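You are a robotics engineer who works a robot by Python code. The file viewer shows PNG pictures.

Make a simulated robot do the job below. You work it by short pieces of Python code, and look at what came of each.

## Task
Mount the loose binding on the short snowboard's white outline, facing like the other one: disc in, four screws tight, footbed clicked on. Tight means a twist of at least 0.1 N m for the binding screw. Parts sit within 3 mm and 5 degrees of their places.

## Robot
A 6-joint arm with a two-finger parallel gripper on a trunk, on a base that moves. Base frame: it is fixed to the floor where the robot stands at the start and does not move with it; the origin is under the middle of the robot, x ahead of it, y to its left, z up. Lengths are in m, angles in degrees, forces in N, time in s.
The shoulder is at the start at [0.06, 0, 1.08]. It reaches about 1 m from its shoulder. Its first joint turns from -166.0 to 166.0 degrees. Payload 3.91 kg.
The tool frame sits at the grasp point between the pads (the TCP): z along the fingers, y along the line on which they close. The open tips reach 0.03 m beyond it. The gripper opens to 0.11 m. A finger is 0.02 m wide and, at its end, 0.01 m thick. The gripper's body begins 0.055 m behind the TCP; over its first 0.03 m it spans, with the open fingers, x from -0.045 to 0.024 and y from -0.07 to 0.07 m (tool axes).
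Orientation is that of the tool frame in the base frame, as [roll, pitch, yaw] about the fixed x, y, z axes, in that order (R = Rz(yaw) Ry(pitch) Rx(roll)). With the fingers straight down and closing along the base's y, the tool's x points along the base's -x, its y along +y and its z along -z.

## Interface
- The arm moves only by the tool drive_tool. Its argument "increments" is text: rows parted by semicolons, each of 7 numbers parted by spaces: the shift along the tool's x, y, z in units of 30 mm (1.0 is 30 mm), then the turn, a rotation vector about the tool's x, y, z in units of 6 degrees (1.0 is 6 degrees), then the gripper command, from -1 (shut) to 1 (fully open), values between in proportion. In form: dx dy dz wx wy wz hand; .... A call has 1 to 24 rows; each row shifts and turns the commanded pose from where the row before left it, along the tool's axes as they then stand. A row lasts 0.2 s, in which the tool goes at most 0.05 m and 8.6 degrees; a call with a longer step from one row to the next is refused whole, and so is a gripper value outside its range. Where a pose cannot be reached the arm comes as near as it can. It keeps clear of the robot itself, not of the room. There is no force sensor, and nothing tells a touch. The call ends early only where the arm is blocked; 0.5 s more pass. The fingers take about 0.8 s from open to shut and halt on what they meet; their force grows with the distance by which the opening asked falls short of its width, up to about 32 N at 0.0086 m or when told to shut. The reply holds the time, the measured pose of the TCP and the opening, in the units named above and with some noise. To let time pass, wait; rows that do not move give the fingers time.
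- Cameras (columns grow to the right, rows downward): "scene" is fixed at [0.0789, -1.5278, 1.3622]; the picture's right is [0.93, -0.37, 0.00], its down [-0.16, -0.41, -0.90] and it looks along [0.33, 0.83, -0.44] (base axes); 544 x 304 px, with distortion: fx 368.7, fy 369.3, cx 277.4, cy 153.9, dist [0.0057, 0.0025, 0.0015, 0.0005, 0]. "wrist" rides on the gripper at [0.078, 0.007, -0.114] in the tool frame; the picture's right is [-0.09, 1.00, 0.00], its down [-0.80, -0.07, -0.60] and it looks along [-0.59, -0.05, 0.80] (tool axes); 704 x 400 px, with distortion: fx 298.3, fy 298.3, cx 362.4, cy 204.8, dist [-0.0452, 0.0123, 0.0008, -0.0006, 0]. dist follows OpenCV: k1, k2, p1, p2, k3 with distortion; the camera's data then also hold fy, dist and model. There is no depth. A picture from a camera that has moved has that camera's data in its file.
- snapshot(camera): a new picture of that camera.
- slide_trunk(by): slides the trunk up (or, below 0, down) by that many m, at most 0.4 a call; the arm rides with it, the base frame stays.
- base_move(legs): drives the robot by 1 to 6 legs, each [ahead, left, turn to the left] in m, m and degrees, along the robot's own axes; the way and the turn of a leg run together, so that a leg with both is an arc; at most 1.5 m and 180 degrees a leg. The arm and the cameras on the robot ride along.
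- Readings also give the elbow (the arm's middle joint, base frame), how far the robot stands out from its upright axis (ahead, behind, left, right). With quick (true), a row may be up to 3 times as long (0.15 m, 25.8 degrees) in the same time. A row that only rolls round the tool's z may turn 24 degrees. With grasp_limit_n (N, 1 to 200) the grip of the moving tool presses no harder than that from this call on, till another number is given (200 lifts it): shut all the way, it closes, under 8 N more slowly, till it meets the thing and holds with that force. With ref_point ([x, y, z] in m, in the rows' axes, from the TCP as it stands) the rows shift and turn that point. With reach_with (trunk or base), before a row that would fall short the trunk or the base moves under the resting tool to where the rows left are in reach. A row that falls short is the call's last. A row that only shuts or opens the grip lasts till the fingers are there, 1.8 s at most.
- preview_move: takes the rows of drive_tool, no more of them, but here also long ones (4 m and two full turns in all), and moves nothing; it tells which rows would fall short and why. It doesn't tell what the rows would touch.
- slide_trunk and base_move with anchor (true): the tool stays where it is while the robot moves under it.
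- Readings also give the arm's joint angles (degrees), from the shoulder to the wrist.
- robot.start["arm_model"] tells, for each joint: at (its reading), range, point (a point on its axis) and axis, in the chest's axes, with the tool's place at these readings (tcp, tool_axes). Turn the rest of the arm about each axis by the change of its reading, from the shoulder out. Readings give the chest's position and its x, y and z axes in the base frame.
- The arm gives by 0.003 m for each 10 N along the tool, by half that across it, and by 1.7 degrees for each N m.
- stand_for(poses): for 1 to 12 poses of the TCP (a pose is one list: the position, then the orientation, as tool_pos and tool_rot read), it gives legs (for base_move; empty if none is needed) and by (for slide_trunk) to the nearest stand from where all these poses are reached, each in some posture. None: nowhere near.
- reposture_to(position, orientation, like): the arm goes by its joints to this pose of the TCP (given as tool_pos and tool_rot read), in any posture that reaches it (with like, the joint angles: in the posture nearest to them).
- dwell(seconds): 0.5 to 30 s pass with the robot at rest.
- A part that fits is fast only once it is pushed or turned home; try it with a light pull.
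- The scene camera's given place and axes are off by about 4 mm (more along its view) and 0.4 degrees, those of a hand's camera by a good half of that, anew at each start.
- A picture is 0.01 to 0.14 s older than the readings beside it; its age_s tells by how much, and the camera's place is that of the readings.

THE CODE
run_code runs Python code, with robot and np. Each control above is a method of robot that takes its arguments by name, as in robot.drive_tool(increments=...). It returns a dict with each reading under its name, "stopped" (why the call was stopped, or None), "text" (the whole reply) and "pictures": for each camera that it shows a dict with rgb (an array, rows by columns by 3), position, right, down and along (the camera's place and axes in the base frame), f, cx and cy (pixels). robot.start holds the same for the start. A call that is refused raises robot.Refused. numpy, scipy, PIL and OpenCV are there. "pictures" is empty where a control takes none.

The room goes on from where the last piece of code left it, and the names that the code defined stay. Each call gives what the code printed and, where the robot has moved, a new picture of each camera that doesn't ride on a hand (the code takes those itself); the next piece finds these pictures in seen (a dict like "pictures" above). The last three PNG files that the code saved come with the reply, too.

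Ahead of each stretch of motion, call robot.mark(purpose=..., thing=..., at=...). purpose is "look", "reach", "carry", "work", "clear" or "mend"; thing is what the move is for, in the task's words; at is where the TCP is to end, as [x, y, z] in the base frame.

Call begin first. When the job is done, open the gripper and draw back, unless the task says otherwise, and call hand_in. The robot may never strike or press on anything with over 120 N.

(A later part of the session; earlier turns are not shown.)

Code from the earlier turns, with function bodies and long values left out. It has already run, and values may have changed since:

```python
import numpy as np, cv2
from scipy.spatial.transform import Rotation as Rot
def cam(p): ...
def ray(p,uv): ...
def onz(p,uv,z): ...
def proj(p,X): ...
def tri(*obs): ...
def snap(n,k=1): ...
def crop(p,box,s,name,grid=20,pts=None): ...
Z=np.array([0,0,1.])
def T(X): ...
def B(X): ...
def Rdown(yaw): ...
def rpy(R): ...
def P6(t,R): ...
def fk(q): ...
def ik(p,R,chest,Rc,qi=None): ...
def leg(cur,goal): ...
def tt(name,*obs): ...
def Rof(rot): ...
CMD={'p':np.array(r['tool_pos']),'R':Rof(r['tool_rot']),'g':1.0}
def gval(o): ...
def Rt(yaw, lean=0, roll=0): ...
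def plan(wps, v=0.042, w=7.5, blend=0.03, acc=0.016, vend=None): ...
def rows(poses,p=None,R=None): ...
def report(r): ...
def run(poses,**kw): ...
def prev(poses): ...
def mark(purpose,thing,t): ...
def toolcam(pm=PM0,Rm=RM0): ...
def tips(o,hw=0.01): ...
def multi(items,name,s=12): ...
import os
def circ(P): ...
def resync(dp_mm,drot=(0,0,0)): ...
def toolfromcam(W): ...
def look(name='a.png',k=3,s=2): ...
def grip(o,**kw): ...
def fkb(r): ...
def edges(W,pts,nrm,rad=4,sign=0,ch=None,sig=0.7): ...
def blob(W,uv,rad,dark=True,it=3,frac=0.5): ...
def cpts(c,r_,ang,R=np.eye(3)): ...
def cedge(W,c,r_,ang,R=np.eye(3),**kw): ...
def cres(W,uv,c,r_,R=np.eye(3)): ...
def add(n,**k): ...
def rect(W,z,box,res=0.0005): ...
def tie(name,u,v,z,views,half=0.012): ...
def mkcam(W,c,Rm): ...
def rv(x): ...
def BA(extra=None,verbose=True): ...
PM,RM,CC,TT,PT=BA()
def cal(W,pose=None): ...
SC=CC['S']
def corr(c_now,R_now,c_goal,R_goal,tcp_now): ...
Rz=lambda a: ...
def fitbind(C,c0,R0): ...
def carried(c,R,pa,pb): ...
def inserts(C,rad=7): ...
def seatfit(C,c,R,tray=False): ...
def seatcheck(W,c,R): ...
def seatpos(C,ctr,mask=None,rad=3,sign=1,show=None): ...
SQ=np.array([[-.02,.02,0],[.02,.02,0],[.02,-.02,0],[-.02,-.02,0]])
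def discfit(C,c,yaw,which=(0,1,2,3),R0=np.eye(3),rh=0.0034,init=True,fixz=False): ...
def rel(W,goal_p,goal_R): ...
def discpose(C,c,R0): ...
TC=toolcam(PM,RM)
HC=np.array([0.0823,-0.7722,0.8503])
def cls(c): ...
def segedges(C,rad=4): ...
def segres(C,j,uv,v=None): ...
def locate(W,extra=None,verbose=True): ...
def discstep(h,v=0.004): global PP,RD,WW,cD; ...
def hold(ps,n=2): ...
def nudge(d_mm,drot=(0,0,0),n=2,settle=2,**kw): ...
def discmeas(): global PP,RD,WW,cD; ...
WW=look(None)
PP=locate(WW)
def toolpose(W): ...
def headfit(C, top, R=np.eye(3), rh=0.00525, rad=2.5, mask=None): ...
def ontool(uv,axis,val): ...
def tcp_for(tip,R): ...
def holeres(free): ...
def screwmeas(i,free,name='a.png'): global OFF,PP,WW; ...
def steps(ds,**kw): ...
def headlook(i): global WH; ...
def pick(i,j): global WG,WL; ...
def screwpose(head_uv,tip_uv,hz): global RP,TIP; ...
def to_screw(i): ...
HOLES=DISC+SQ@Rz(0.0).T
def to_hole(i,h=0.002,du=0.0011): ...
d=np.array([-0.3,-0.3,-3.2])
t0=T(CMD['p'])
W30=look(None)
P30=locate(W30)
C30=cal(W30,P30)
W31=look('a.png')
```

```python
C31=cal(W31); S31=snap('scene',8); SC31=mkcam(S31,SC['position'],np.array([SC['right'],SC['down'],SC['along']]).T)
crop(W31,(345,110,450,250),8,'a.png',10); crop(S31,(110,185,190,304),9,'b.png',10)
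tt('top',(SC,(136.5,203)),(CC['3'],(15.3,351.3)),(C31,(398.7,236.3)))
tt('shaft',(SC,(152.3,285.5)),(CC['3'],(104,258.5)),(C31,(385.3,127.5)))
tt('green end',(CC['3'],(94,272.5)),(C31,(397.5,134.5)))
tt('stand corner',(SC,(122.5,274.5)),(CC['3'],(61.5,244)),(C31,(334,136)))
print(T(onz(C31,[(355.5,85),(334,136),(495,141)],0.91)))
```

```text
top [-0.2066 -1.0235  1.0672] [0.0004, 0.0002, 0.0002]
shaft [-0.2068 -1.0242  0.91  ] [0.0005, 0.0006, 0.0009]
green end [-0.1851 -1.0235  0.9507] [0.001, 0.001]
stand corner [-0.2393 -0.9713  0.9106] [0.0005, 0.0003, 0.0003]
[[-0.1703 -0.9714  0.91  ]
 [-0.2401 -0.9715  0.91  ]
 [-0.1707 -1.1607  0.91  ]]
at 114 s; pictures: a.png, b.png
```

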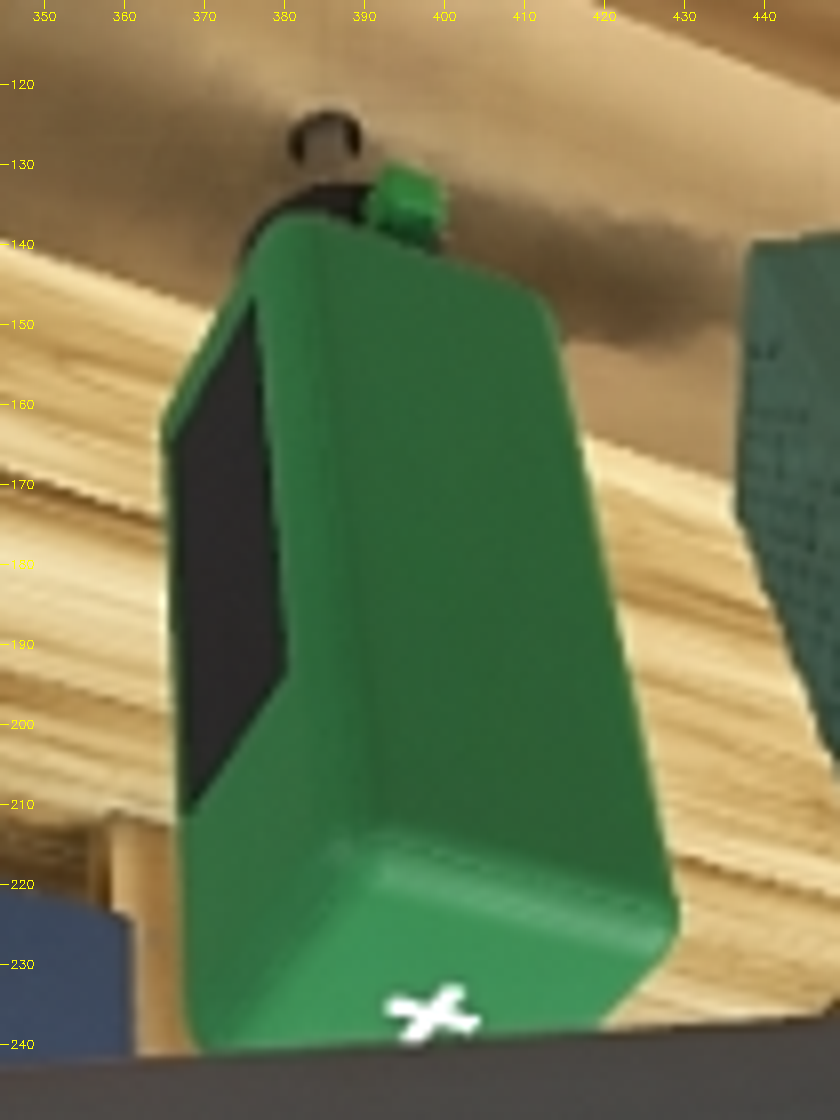

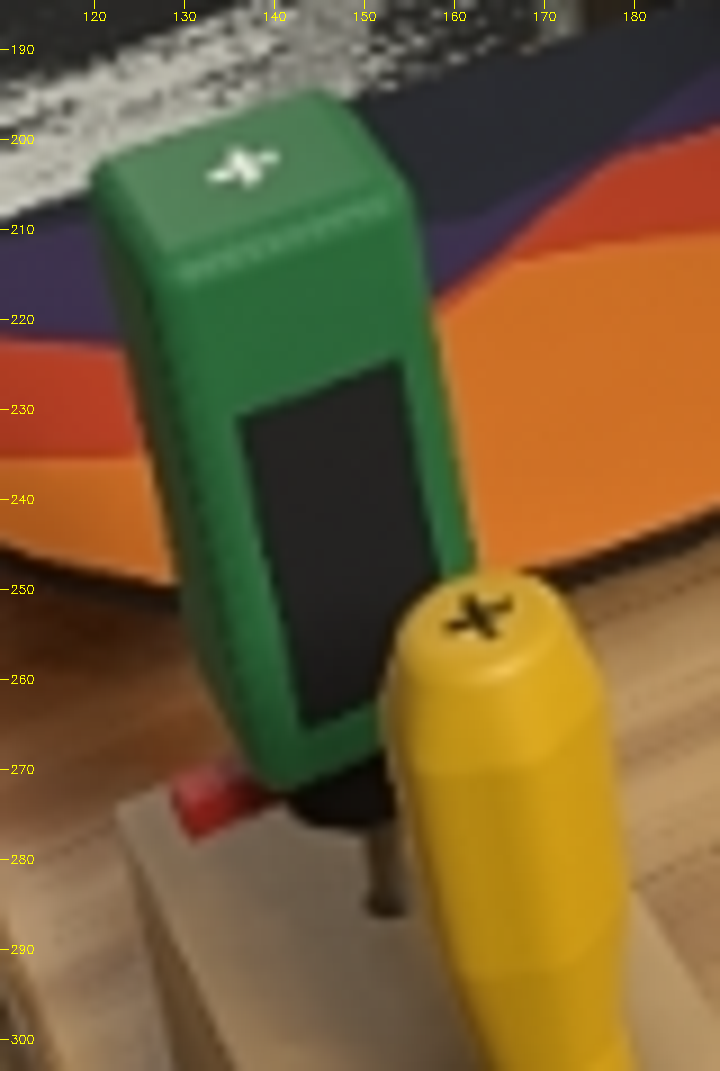

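```python
def onplane(C,uv,ax,val):
    o,v=ray(C,uv); o=T(o); v=T(v); return o+v*((val-o[ax])/v[:,ax])[:,None]
print(onplane(C31,[(376.3,147),(380.5,193),(368,211.5),(366,164)],1,-1.0035)); print(onplane(SC,[(136,230.7),(154,224.5),(143,265)],1,-1.044))
print('red end',onplane(SC,[(129.5,274.5)],1,-1.0238)); print('yellow',onplane(SC,[(162.7,253)],0,-0.2052))
DRV=np.array([-0.2067,-1.0238,1.067]); RG=Rt(-180,12)
tp=np.array([DRV[0],DRV[1],1.025])
ps=plan([([DRV[0]+.022,DRV[1],1.112],RG,0.075),(tp+[0.004,0,0.02],RG,0.062)],blend=0.015,acc=0.012,vend=0.008); prev(ps); r=run(ps)
W32=look('a.png')
```

```text
[[-0.1953 -1.0035  0.9702]
 [-0.1953 -1.0035  1.0345]
 [-0.2219 -1.0035  1.0343]
 [-0.2212 -1.0035  0.9684]]
[[-0.2184 -1.044   1.0366]
 [-0.1929 -1.044   1.0358]
 [-0.2185 -1.044   0.9741]]
red end [[-0.2362 -1.0238  0.9499]]
yellow [[-0.2052 -1.1115  1.0375]]
every row is in reach
t 116.6 stopped None tcp [-0.2024 -1.0237  1.0441] err mm [ 0.3  0.1 -0.9] rot err [-0.1  -0.3  -0.08] open 0.0625 q [22.6, 64.7, 0.0, 29.0, -10.8, 81.4, 67.2]
cam-derived tcp [-0.2027 -1.0236  1.0451] vs cmd mm [0.  0.2 0.1] [-0.1  -0.19 -0.2 ]
at 117 s; pictures: scene, a.png
```

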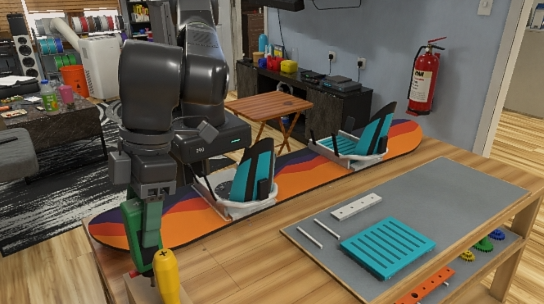

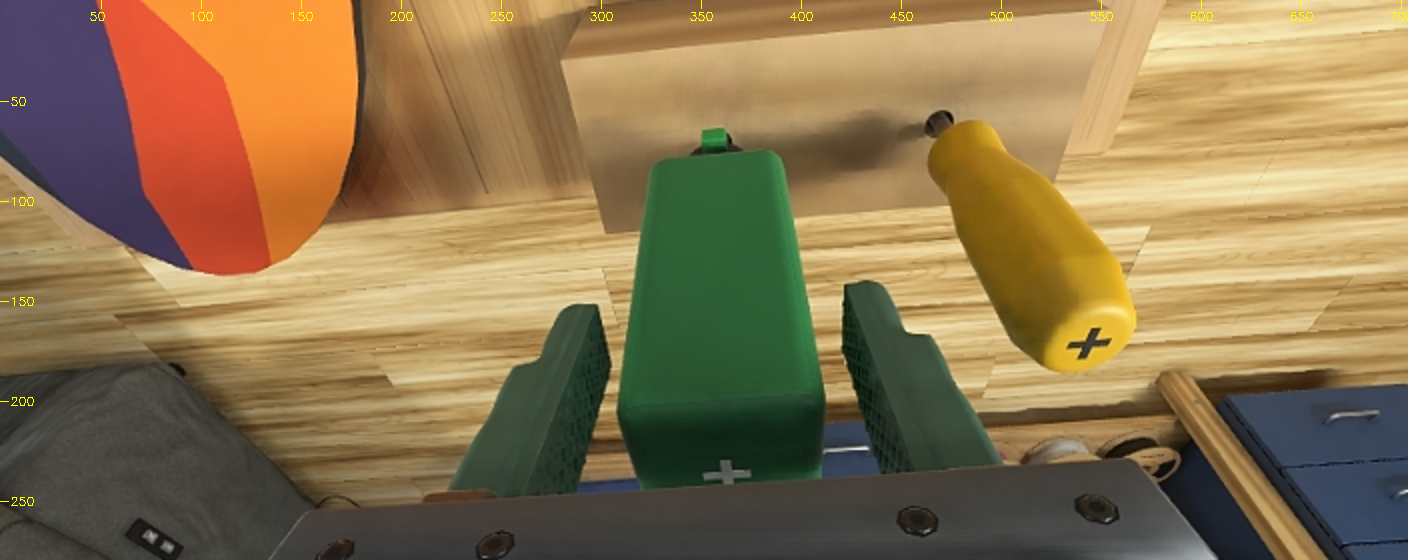

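```python
C32=cal(W32); print(T(onz(C32,[(363.2,236.3)],1.067)),T(onz(C32,[(469,61.5)],0.91)))
r=run(plan([(tp,RG,0.05)],v=0.008,acc=0.005))
W33=look(None)
r=grip(0,grasp_limit_n=200)
W34=look(None); S34=snap('scene',4)
multi([(W33,(280,40,440,250),None,20),(W34,(280,40,440,250),None,20)],'a.png',5); os.remove('_t.png')
```

```text
[[-0.2054 -1.024   1.067 ]] [[-0.2049 -1.1092  0.91  ]]
t 118.2 stopped None tcp [-0.207  -1.0239  1.0258] err mm [-0.3 -0.1  0.8] rot err [-0.49 -0.1  -0.1 ] open 0.05 q [22.9, 65.4, 0.0, 30.7, -10.8, 78.7, 67.4]
cam-derived tcp [-0.2055 -1.0222  1.0259] vs cmd mm [1.2 1.6 0.9] [-0.41 -0.07 -0.09]
t 119.1 stopped None tcp [-0.2068 -1.024   1.0259] err mm [-0.1 -0.2  0.9] rot err [-0.29 -0.    0.06] open 0.0419 q [22.9, 65.5, 0.0, 30.6, -10.9, 78.8, 67.4]
cam-derived tcp [-0.2052 -1.0225  1.026 ] vs cmd mm [1.5 1.3 1. ] [-0.33 -0.04 -0.08]
at 119 s; pictures: scene, a.png
```

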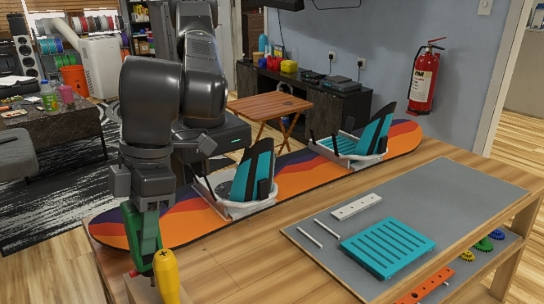

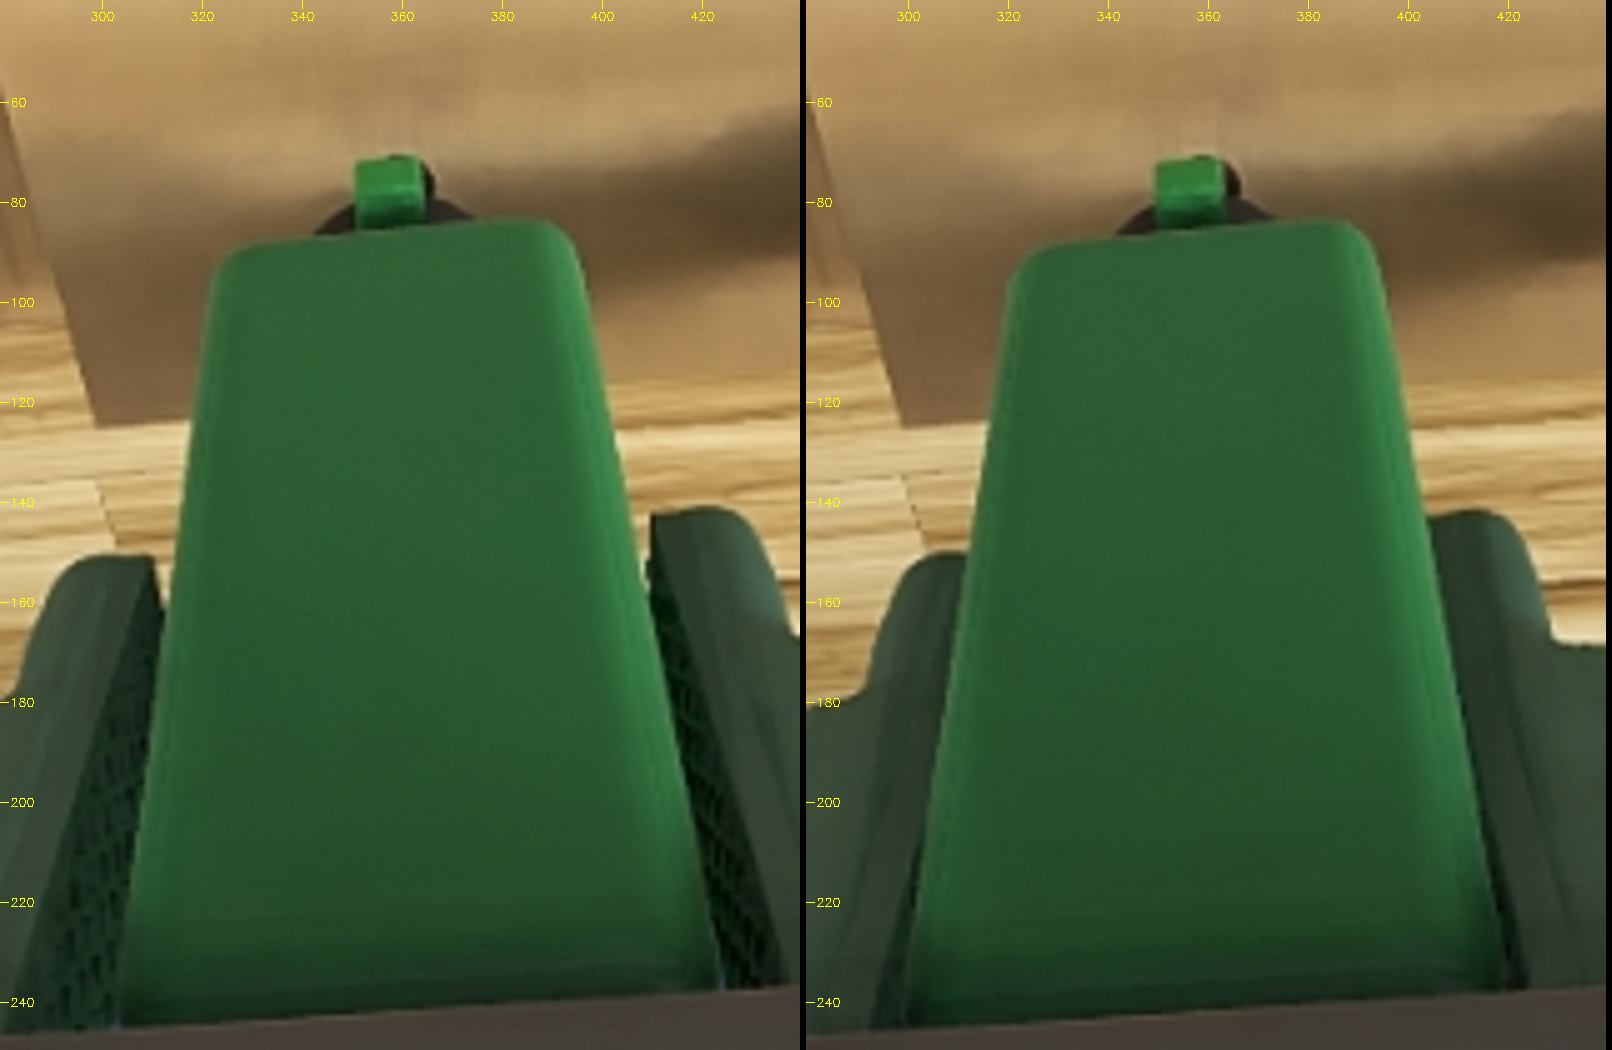

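```python
DRVCMD=(CMD['p'].copy(),CMD['R'].copy())
mark('carry','screwdriver',[0.062,-0.752,1.04])
ps=plan([(T(CMD['p'])+[0,0,0.085],CMD['R'])],v=0.02,acc=0.006,vend=0.01); prev(ps); r=run(ps)
W35=look(None,4); S35=snap('scene',8)
crop(W35,(320,25,400,105),12,'a.png',10); crop(S35,(100,130,190,304),7,'b.png',10)
```

```text
every row is in reach
t 120.9 stopped None tcp [-0.2087 -1.0223  1.1111] err mm [-2.   1.5  1.1] rot err [-0.29  0.   -0.04] open 0.0419 q [23.1, 63.6, 0.0, 20.8, -10.7, 90.2, 65.0]
cam-derived tcp [-0.209  -1.0221  1.1111] vs cmd mm [-2.3  1.7  1.1] [-0.25 -0.09 -0.15]
at 121 s; pictures: scene, a.png, b.png
```

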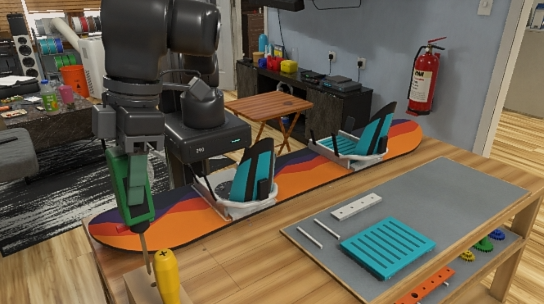

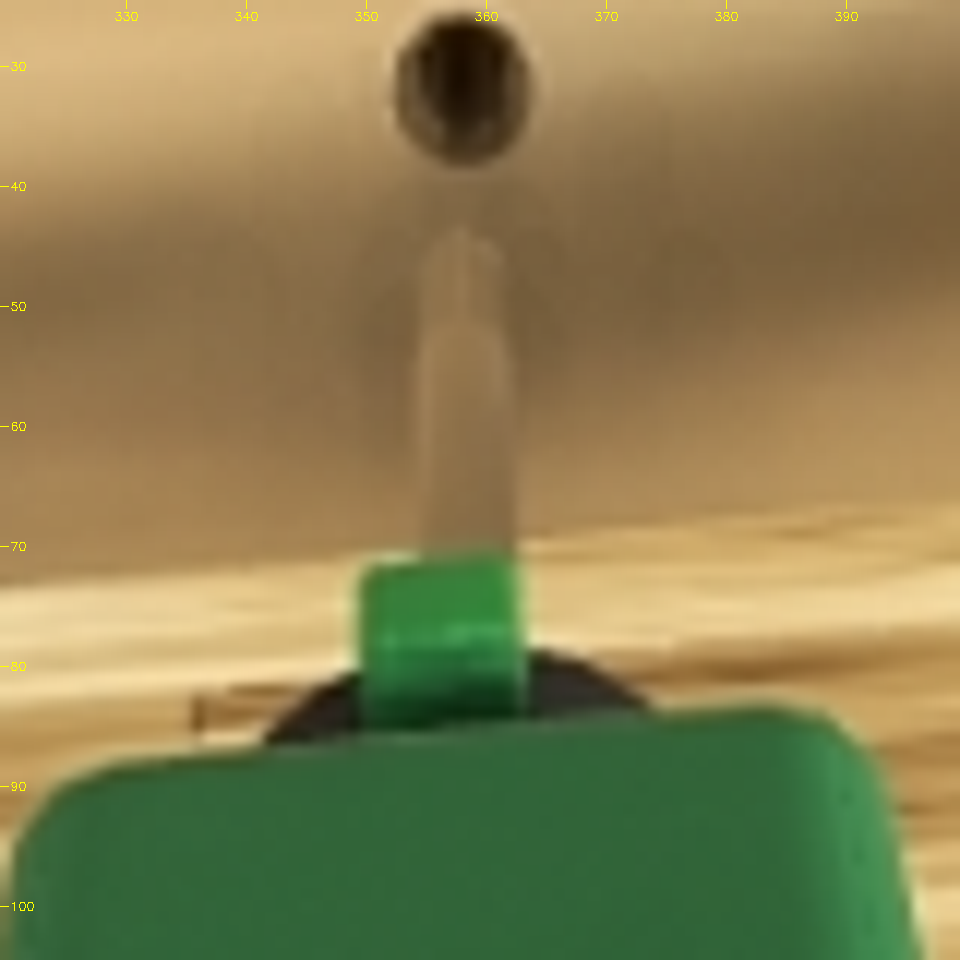

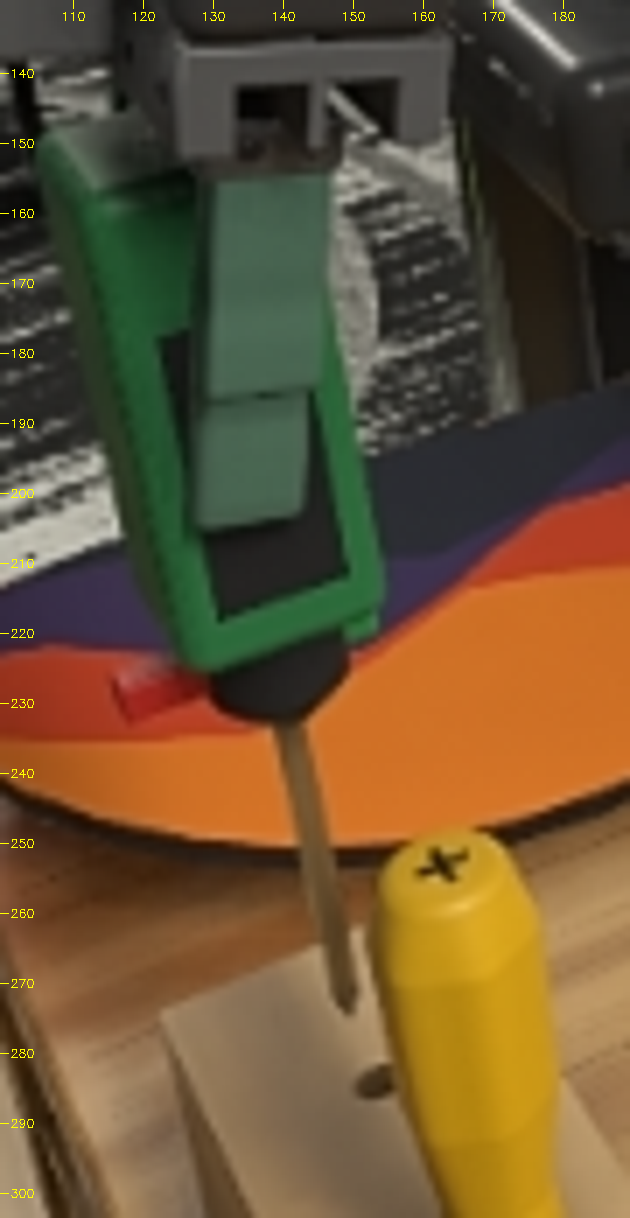

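```python
C35=cal(W35); p35,R35=toolpose(W35)
tip=tt('tip',(SC,(149.3,274.5)),(C35,(358,43.5))); hole=tt('hole',(SC,(152.8,284.5)),(C35,(358.2,32.2)))
print('hole on z .91',T(onz(C35,[(358.2,32.2)],0.91)),T(onz(SC,[(152.8,284.5)],0.91)))
print('tip in tool',R35.T@(B(tip)-p35))
# axis: scene line through the shaft, wrist line through the shaft
a=onplane(SC,[(140.5,234),(148.5,268)],1,tip[1]); print(a,np.degrees(np.arctan2(a[0,0]-a[1,0],a[0,2]-a[1,2])))
b=onplane(C35,[(358.7,69),(358.3,55),(358,44)],0,tip[0]); print(b)
p34,R34=toolpose(W34); print('from grasp: top',R34.T@(B(DRV)-p34),'axis',R34.T@-Z)
crop(S35,(135,255,165,292),24,'b.png',5)
```

```text
tip [-0.2074 -1.023   0.9324] [0.0009, 0.0009]
hole [-0.2053 -1.0237  0.9105] [0.0009, 0.0009]
hole on z .91 [[-0.2046 -1.0241  0.91  ]] [[-0.2059 -1.0225  0.91  ]]
tip in tool [0.0385 0.0001 0.1745]
[[-0.2092 -1.023   1.013 ]
 [-0.2075 -1.023   0.9461]] -1.4370221933583516
[[-0.2074 -1.0232  0.9817]
 [-0.2074 -1.0233  0.9551]
 [-0.2074 -1.0234  0.931 ]]
from grasp: top [-0.0096  0.0011 -0.0399] axis [ 0.2074 -0.0056  0.9782]
at 121 s; pictures: b.png
```

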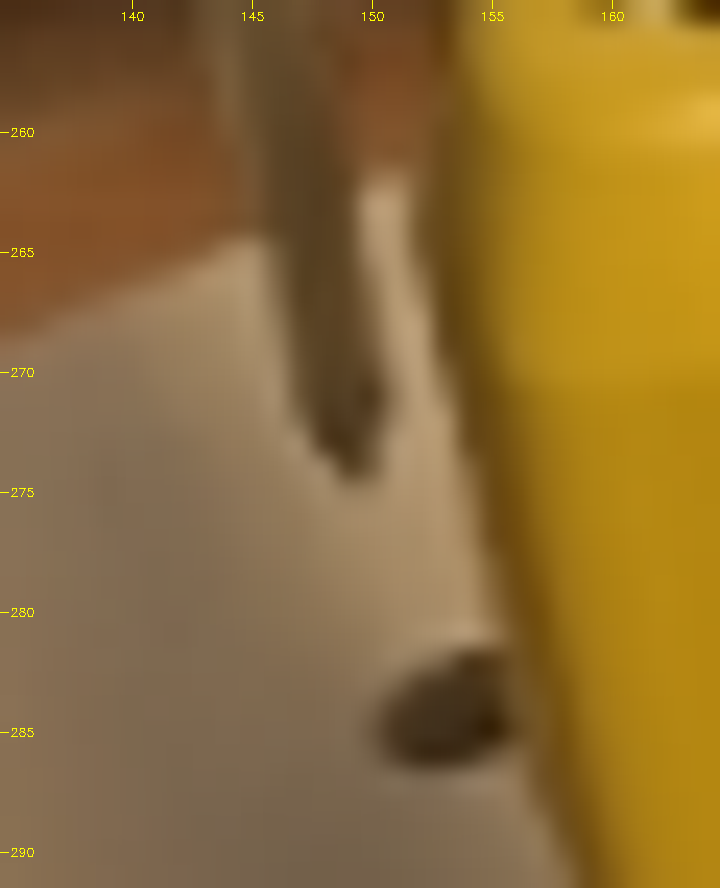

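```python
BIT=np.array([0.0391,0.0002,0.1744]); RDv=Rt(-92,12.8,-0.2)
AX=np.array([0.222,-0.003,0.975]); AX/=np.linalg.norm(AX); print(T(RDv@AX))
RDv=rv(np.cross(RDv@AX,-Z))@RDv; print(T(RDv@AX))
def dtcp(tip,R=None): R=RDv if R is None else R; return np.array(tip)-T(R@BIT)
HEAD=[h+[0,0,0.0073] for h in HC+[0,0,0.0075]+SQ@Rz(-0.18).T]
Ra=Rt(-140,12.5)
ps=plan([(dtcp([-0.115,-0.89,0.978],Ra),Ra),(dtcp([0.0,-0.755,0.98]),RDv),(dtcp(HEAD[0]+[0,0,0.10]),RDv),(dtcp(HEAD[0]+[0,0,0.005]),RDv)],blend=0.025,acc=0.012,vend=0.005); print(len(ps)); prev(ps)
r=run(ps)
def bitmeas(i,name='a.png',k=4):
    global WW,PP,OFF,CW
    WW=look(None,k); PP=locate(WW); CW=cal(WW,PP); tip=T(PP[0]+PP[1]@BIT); OFF=(tip-HEAD[i])*1e3
    print('bit-head mm',OFF.round(2),'true-cmd',(T(PP[0]-CMD['p'])*1e3).round(2),'axis',T(PP[1]@AX))
    crop(WW,(300,0,420,110),10,name,10,np.r_[proj(CW,B(HEAD)),proj(TC,BIT)])
bitmeas(0); crop(WW,(0,0,704,280),2,'b.png',50)
```

```text
[ 0.0004  0.0005 -1.    ]
[ 0.  0. -1.]
22
every row is in reach
t 125.7 stopped None tcp [ 0.0646 -0.7524  1.049 ] err mm [ 2.9 -0.9  0.2] rot err [-0.08 -0.12 -0.18] open 0.0419 q [9.9, 17.3, 0.0, 108.9, 3.7, 41.1, -11.7]
cam-derived tcp [ 0.0639 -0.7536  1.0477] vs cmd mm [ 2.2 -2.1 -1.1] [-0.04 -0.26 -0.09]
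locate: segs 14 shift [-0.47  0.27  0.04] [ 0.01 -0.   -0.03] sd [0.33 0.25 0.27] res 0.1
bit-head mm [ 2.63 -1.69  4.26] true-cmd [ 1.92 -1.55 -0.74] axis [ 0.004  -0.0008 -1.    ]
at 126 s; pictures: scene, a.png, b.png
```

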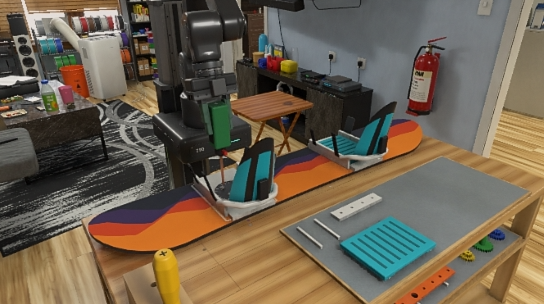

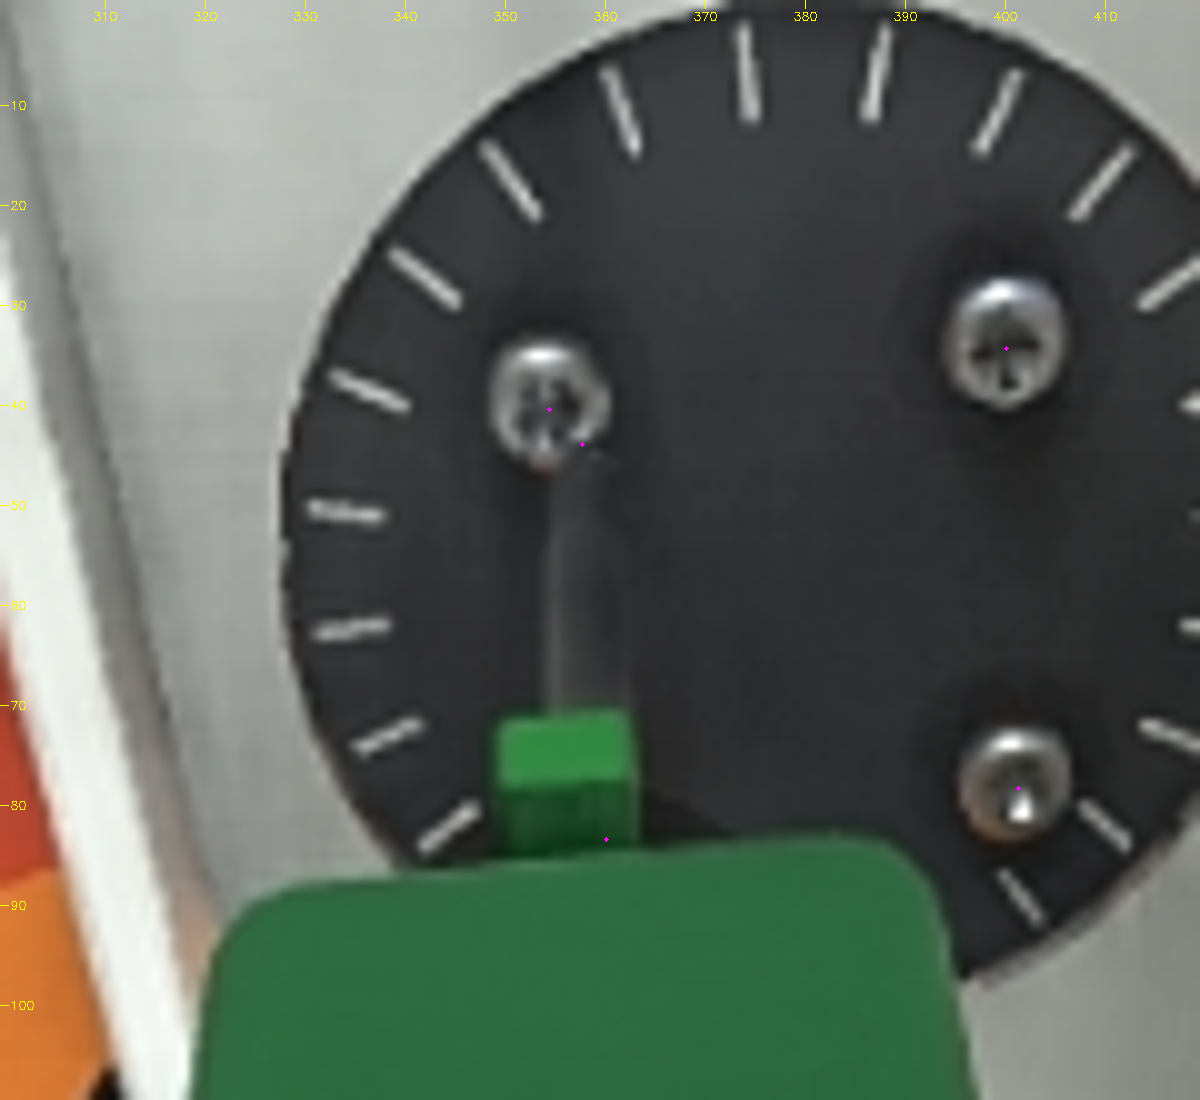

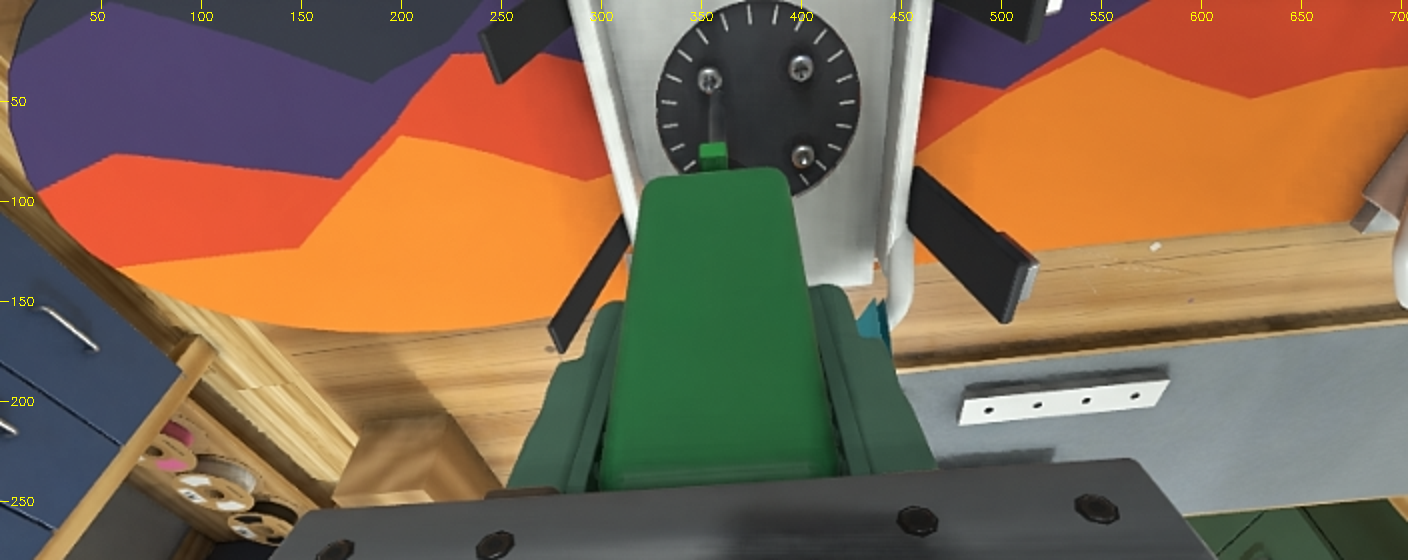

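```python
r=steps([[-1.2,0.8,-1],[-1.7,1.15,-2.4],[-1.7,1.15,-3.2],[-1.7,1.15,-3.2]]); bitmeas(0)
```

```text
t 127.2 stopped None tcp [ 0.0612 -0.7501  1.0455] err mm [ 1.3  0.2 -0.1] rot err [-0.08 -0.12 -0.18] open 0.0419 q [10.4, 17.6, 0.0, 109.1, 3.9, 40.7, -12.4]
cam-derived tcp [ 0.0612 -0.751   1.0449] vs cmd mm [ 1.3 -0.6 -0.7] [-0.1  -0.24 -0.1 ]
locate: segs 14 shift [ 0.02 -0.32  0.17] [-0.01 -0.01 -0.02] sd [0.31 0.25 0.27] res 0.09
bit-head mm [0.26 0.11 1.43] true-cmd [ 1.28 -0.72 -0.38] axis [ 0.0038 -0.0018 -1.    ]
at 127 s; pictures: scene, a.png
```

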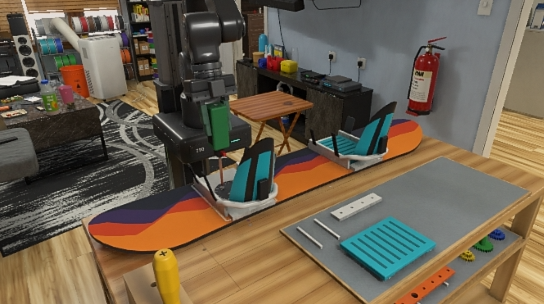

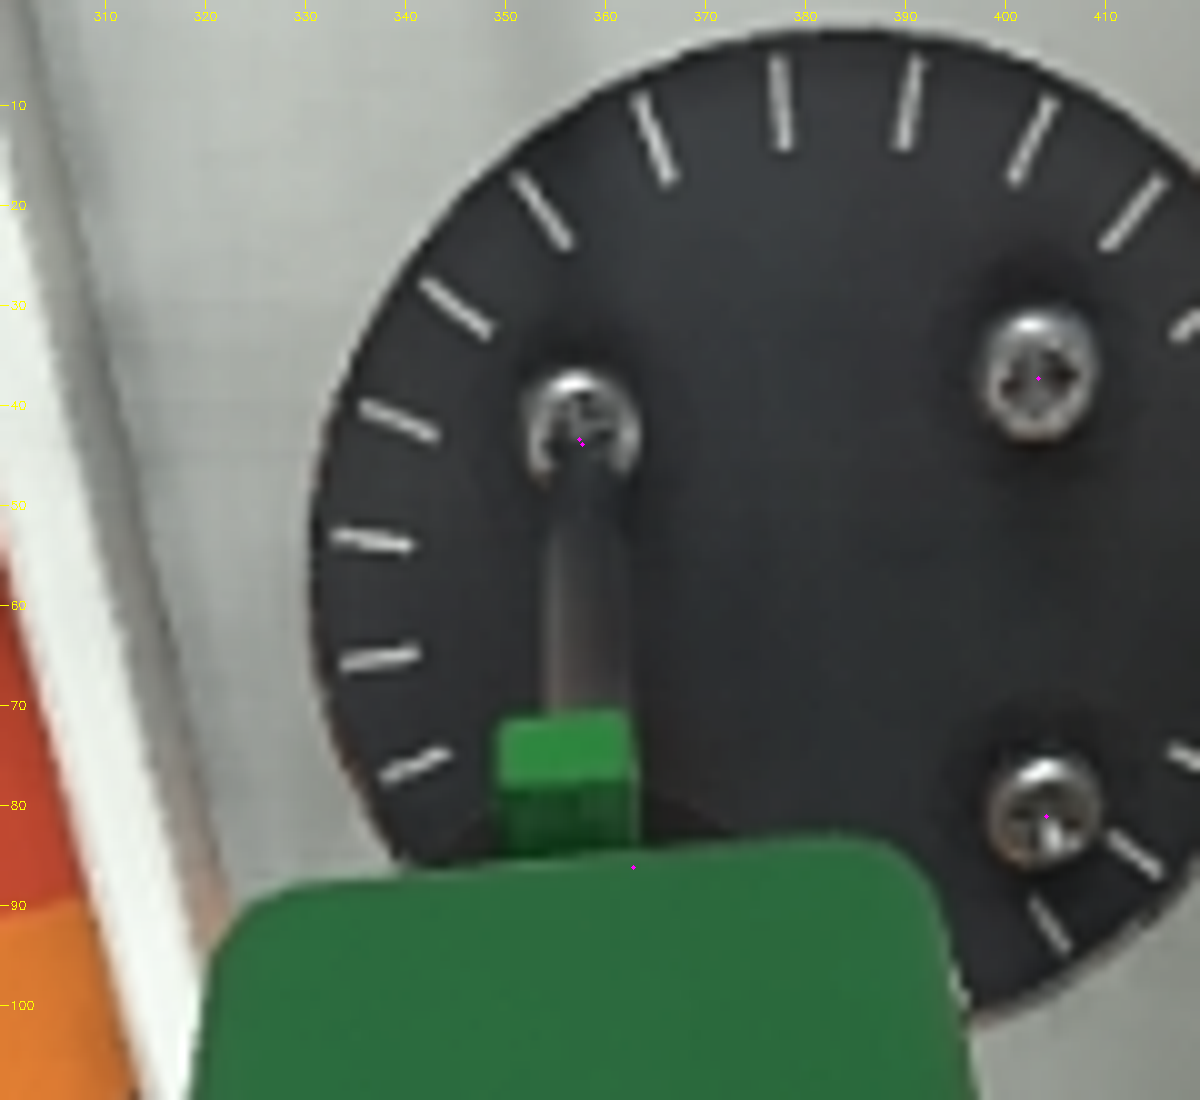

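```python
mark('work','screw',dtcp(HEAD[0]+[0,0,-0.0063]))
r=steps([[-0.1,0.2,-1.5],[-0.1,0.2,-3.2],[-0.1,0.2,-4.8],[-0.1,0.2,-6.3],[-0.1,0.2,-7.5],[-0.1,0.2,-7.5],[-0.1,0.2,-7.5]]); bitmeas(0)
fr=[snap('wrist',1) for i in range(4)]; print([f['age_s'] for f in fr])
multi([(f,(345,30,372,57)) for f in fr],'b.png',14); os.remove('_t.png')
```

```text
t 128.7 stopped None tcp [ 0.0608 -0.7489  1.0412] err mm [1.  1.3 3.1] rot err [-0.48 -0.2  -0.05] open 0.0419 q [10.7, 18.0, 0.0, 109.7, 4.4, 39.3, -13.2]
cam-derived tcp [ 0.0598 -0.75    1.0407] vs cmd mm [-0.   0.1  2.5] [-0.55 -0.28 -0.04]
locate: segs 14 shift [ 0.47 -0.1  -0.1 ] [-0.   -0.05 -0.04] sd [0.37 0.25 0.27] res 0.11
bit-head mm [-0.16 -0.01 -3.1 ] true-cmd [0.69 0.31 2.58] axis [ 0.0053 -0.0093 -0.9999]
[0.027, 0.034, 0.047, 0.05]
at 130 s; pictures: scene, a.png, b.png
```

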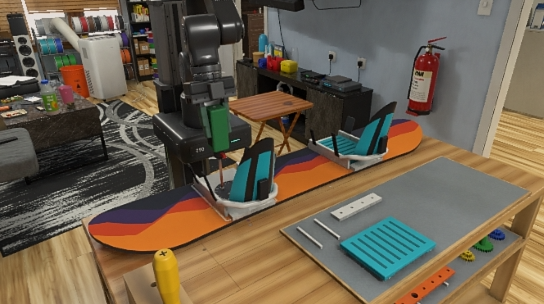

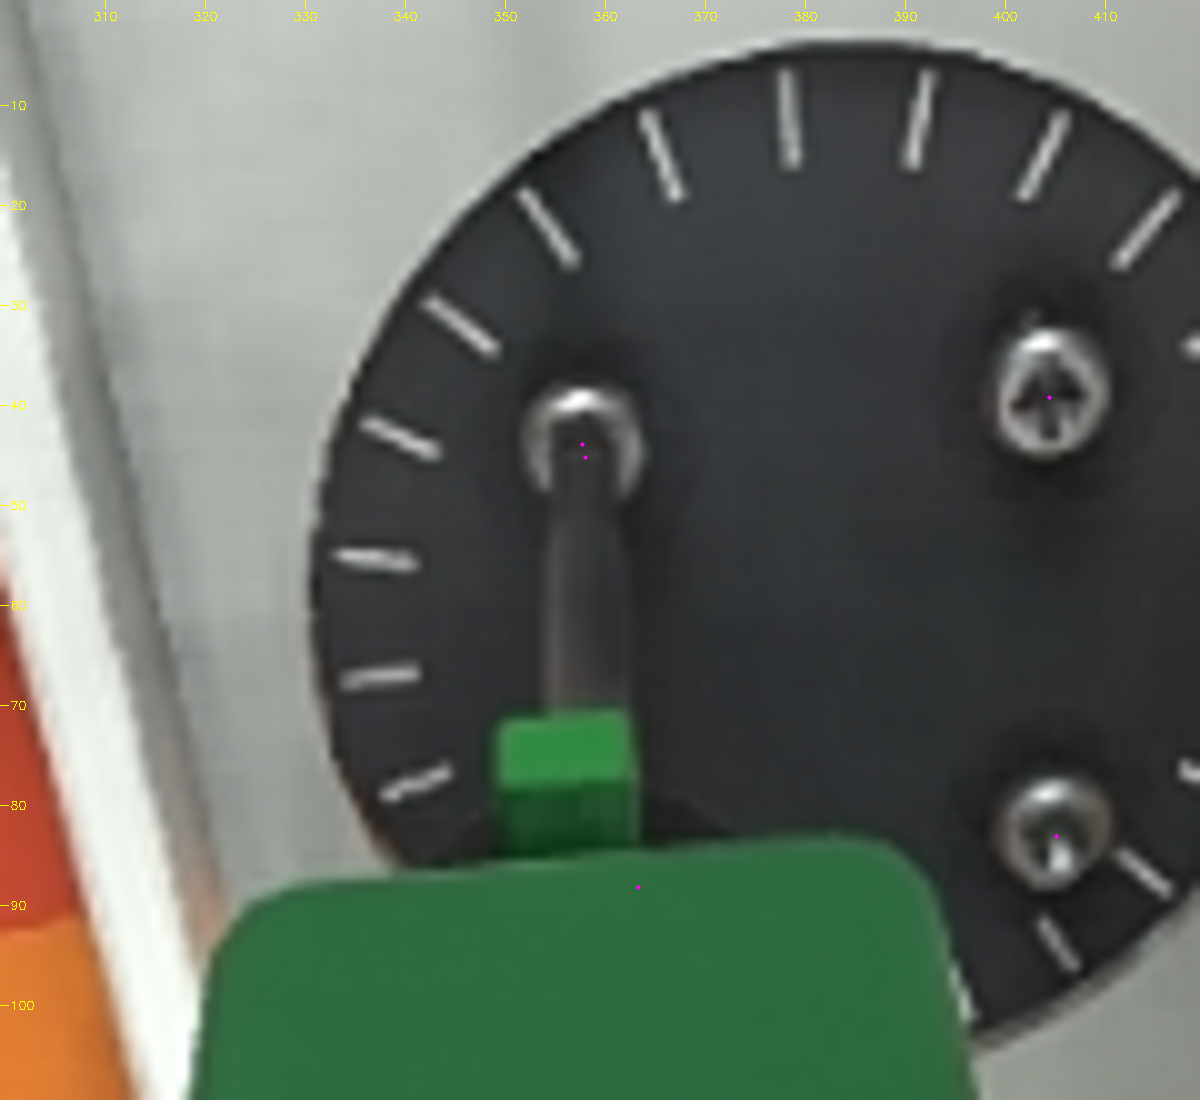

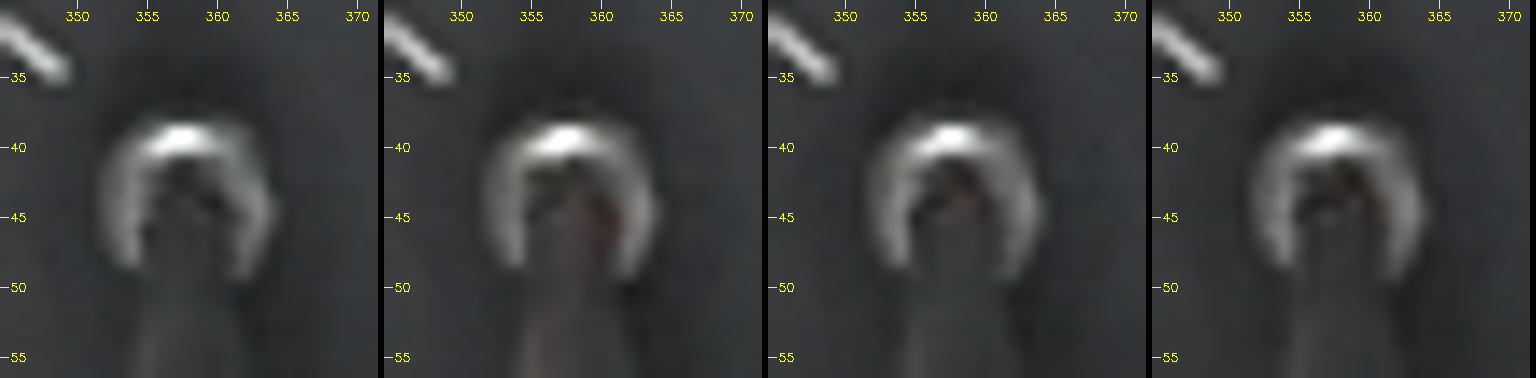

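```python
def headz(i):
    # height of a head over the disc, from its bright near shoulder against the same on the others
    out=[]
    for j in range(4):
        uv=proj(CW,B(HEAD[j]+[0,0.0042,-0.0008]))[0]
        b=blob(WW,uv,2.5,False); X=onplane(CW,[b],1,HEAD[j][1]+0.0042)[0]; out.append(((X-HEAD[j])*1e3).round(1))
    return out
bitmeas(0,k=1); print(headz(0))
```

```text
cam-derived tcp [ 0.0613 -0.7495  1.0398] vs cmd mm [1.5 0.7 1.6] [-0.63 -0.3  -0.02]
locate: segs 14 shift [-0.53 -0.32 -0.52] [-0.01 -0.   -0.06] sd [0.32 0.25 0.27] res 0.12
bit-head mm [-0.09  0.02 -4.2 ] true-cmd [0.84 0.52 1.47] axis [ 0.0049 -0.0104 -0.9999]
[array([ 0.1,  4.2, -2.3]), array([-0.5,  4.2, -0.2]), array([-0.4,  4.2, -0.5]), array([0. , 4.2, 1.6])]
at 133 s; pictures: a.png
```

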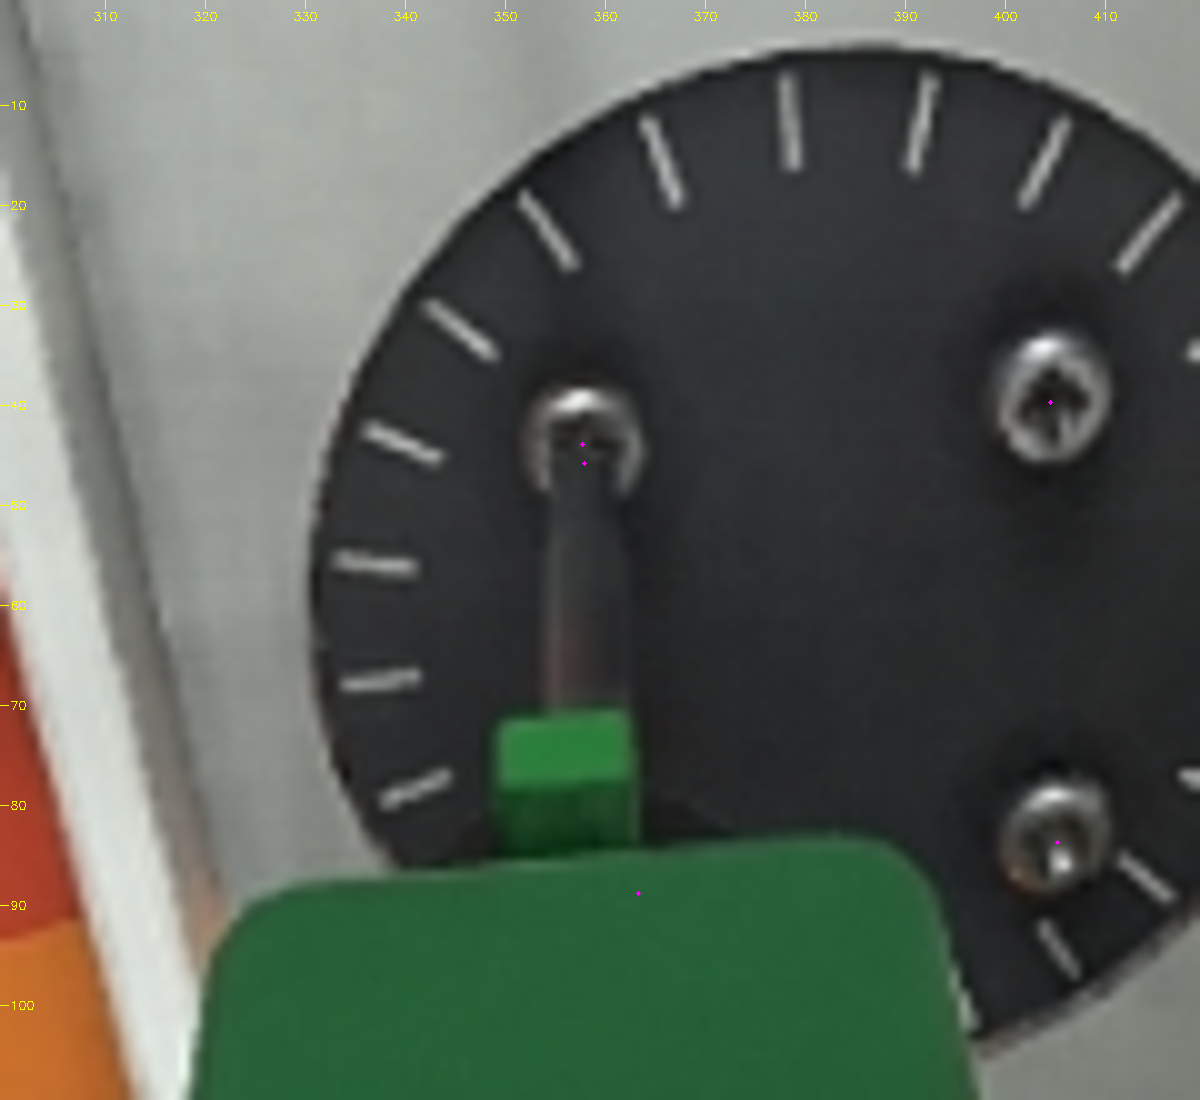

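```python
def series(n,i):
    Ws=[snap('wrist',1) for k in range(n)]; out=[]
    for W in Ws:
        P=locate(W,verbose=False); tip=T(P[0]+P[1]@BIT); e=T(np.degrees(Rot.from_matrix(P[1]@CMD['R'].T).as_rotvec()))
        print('bit-head',((tip-HEAD[i])*1e3).round(2),'over',round(T(P[0]-CMD['p'])[2]*1e3,2),'rot',e.round(2))
    multi([(f,(345,30,372,57),None,0) for f in Ws[-8:]],'b.png',7); os.remove('_t.png'); return Ws
r=steps([[0,0,-1.2],[0,0,-2.4],[0,0,-3.5],[0,0,-4.3]]); Ws=series(10,0)
```

```text
t 135.3 stopped None tcp [ 0.0607 -0.748   1.0378] err mm [0.9 2.1 4. ] rot err [-0.68 -0.29 -0.03] open 0.0419 q [10.8, 18.2, 0.0, 110.0, 4.6, 38.7, -13.4]
bit-head [-0.26  0.01 -5.36] over 4.6 rot [-0.75 -0.4  -0.03]
bit-head [-0.24  0.01 -5.49] over 4.47 rot [-0.73 -0.41 -0.03]
bit-head [-0.23 -0.   -5.62] over 4.35 rot [-0.72 -0.41 -0.04]
bit-head [-0.25 -0.01 -5.77] over 4.2 rot [-0.71 -0.41 -0.04]
bit-head [-0.27 -0.   -5.92] over 4.05 rot [-0.71 -0.41 -0.04]
bit-head [-0.27  0.   -6.  ] over 3.97 rot [-0.71 -0.41 -0.05]
bit-head [-0.22 -0.04 -6.21] over 3.76 rot [-0.73 -0.39 -0.06]
bit-head [-0.2  -0.04 -6.35] over 3.62 rot [-0.72 -0.39 -0.06]
bit-head [-0.23 -0.04 -6.41] over 3.56 rot [-0.72 -0.4  -0.06]
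bit-head [-0.23 -0.06 -6.71] over 3.26 rot [-0.72 -0.39 -0.06]
at 136 s; pictures: scene, b.png
```

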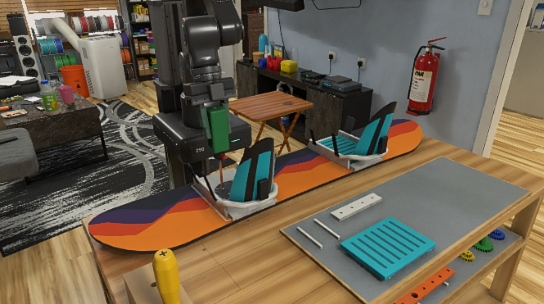

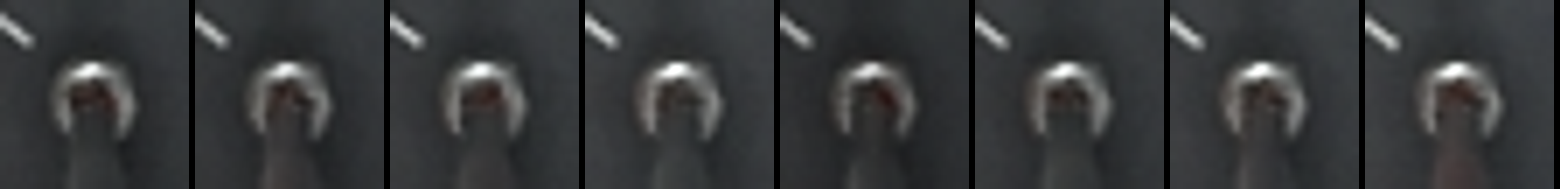

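```python
Ws=series(4,0); bitmeas(0,k=2); print(headz(0))
```

```text
bit-head [-0.16 -0.06 -6.84] over 3.14 rot [-0.56 -0.31  0.93]
bit-head [-0.17 -0.05 -6.82] over 3.15 rot [-0.56 -0.31  0.93]
bit-head [-0.17 -0.06 -6.84] over 3.14 rot [-0.56 -0.31  0.93]
bit-head [-0.16 -0.05 -6.83] over 3.15 rot [-0.56 -0.31  0.93]
cam-derived tcp [ 0.0611 -0.7492  1.037 ] vs cmd mm [1.3 1.  3.2] [-0.54 -0.33  0.94]
locate: segs 15 shift [-0.37 -0.82 -0.23] [-0.02  0.04  0.2 ] sd [0.34 0.28 0.26] res 0.12
bit-head mm [-0.11 -0.03 -6.82] true-cmd [0.8  0.45 3.16] axis [ 0.0049 -0.0103 -0.9999]
[array([ 0.1,  4.2, -4.9]), array([-0.7,  4.2, -0.3]), array([-0.6,  4.2, -0.5]), array([-0.1,  4.2, -0.5])]
at 137 s; pictures: b.png, a.png
```

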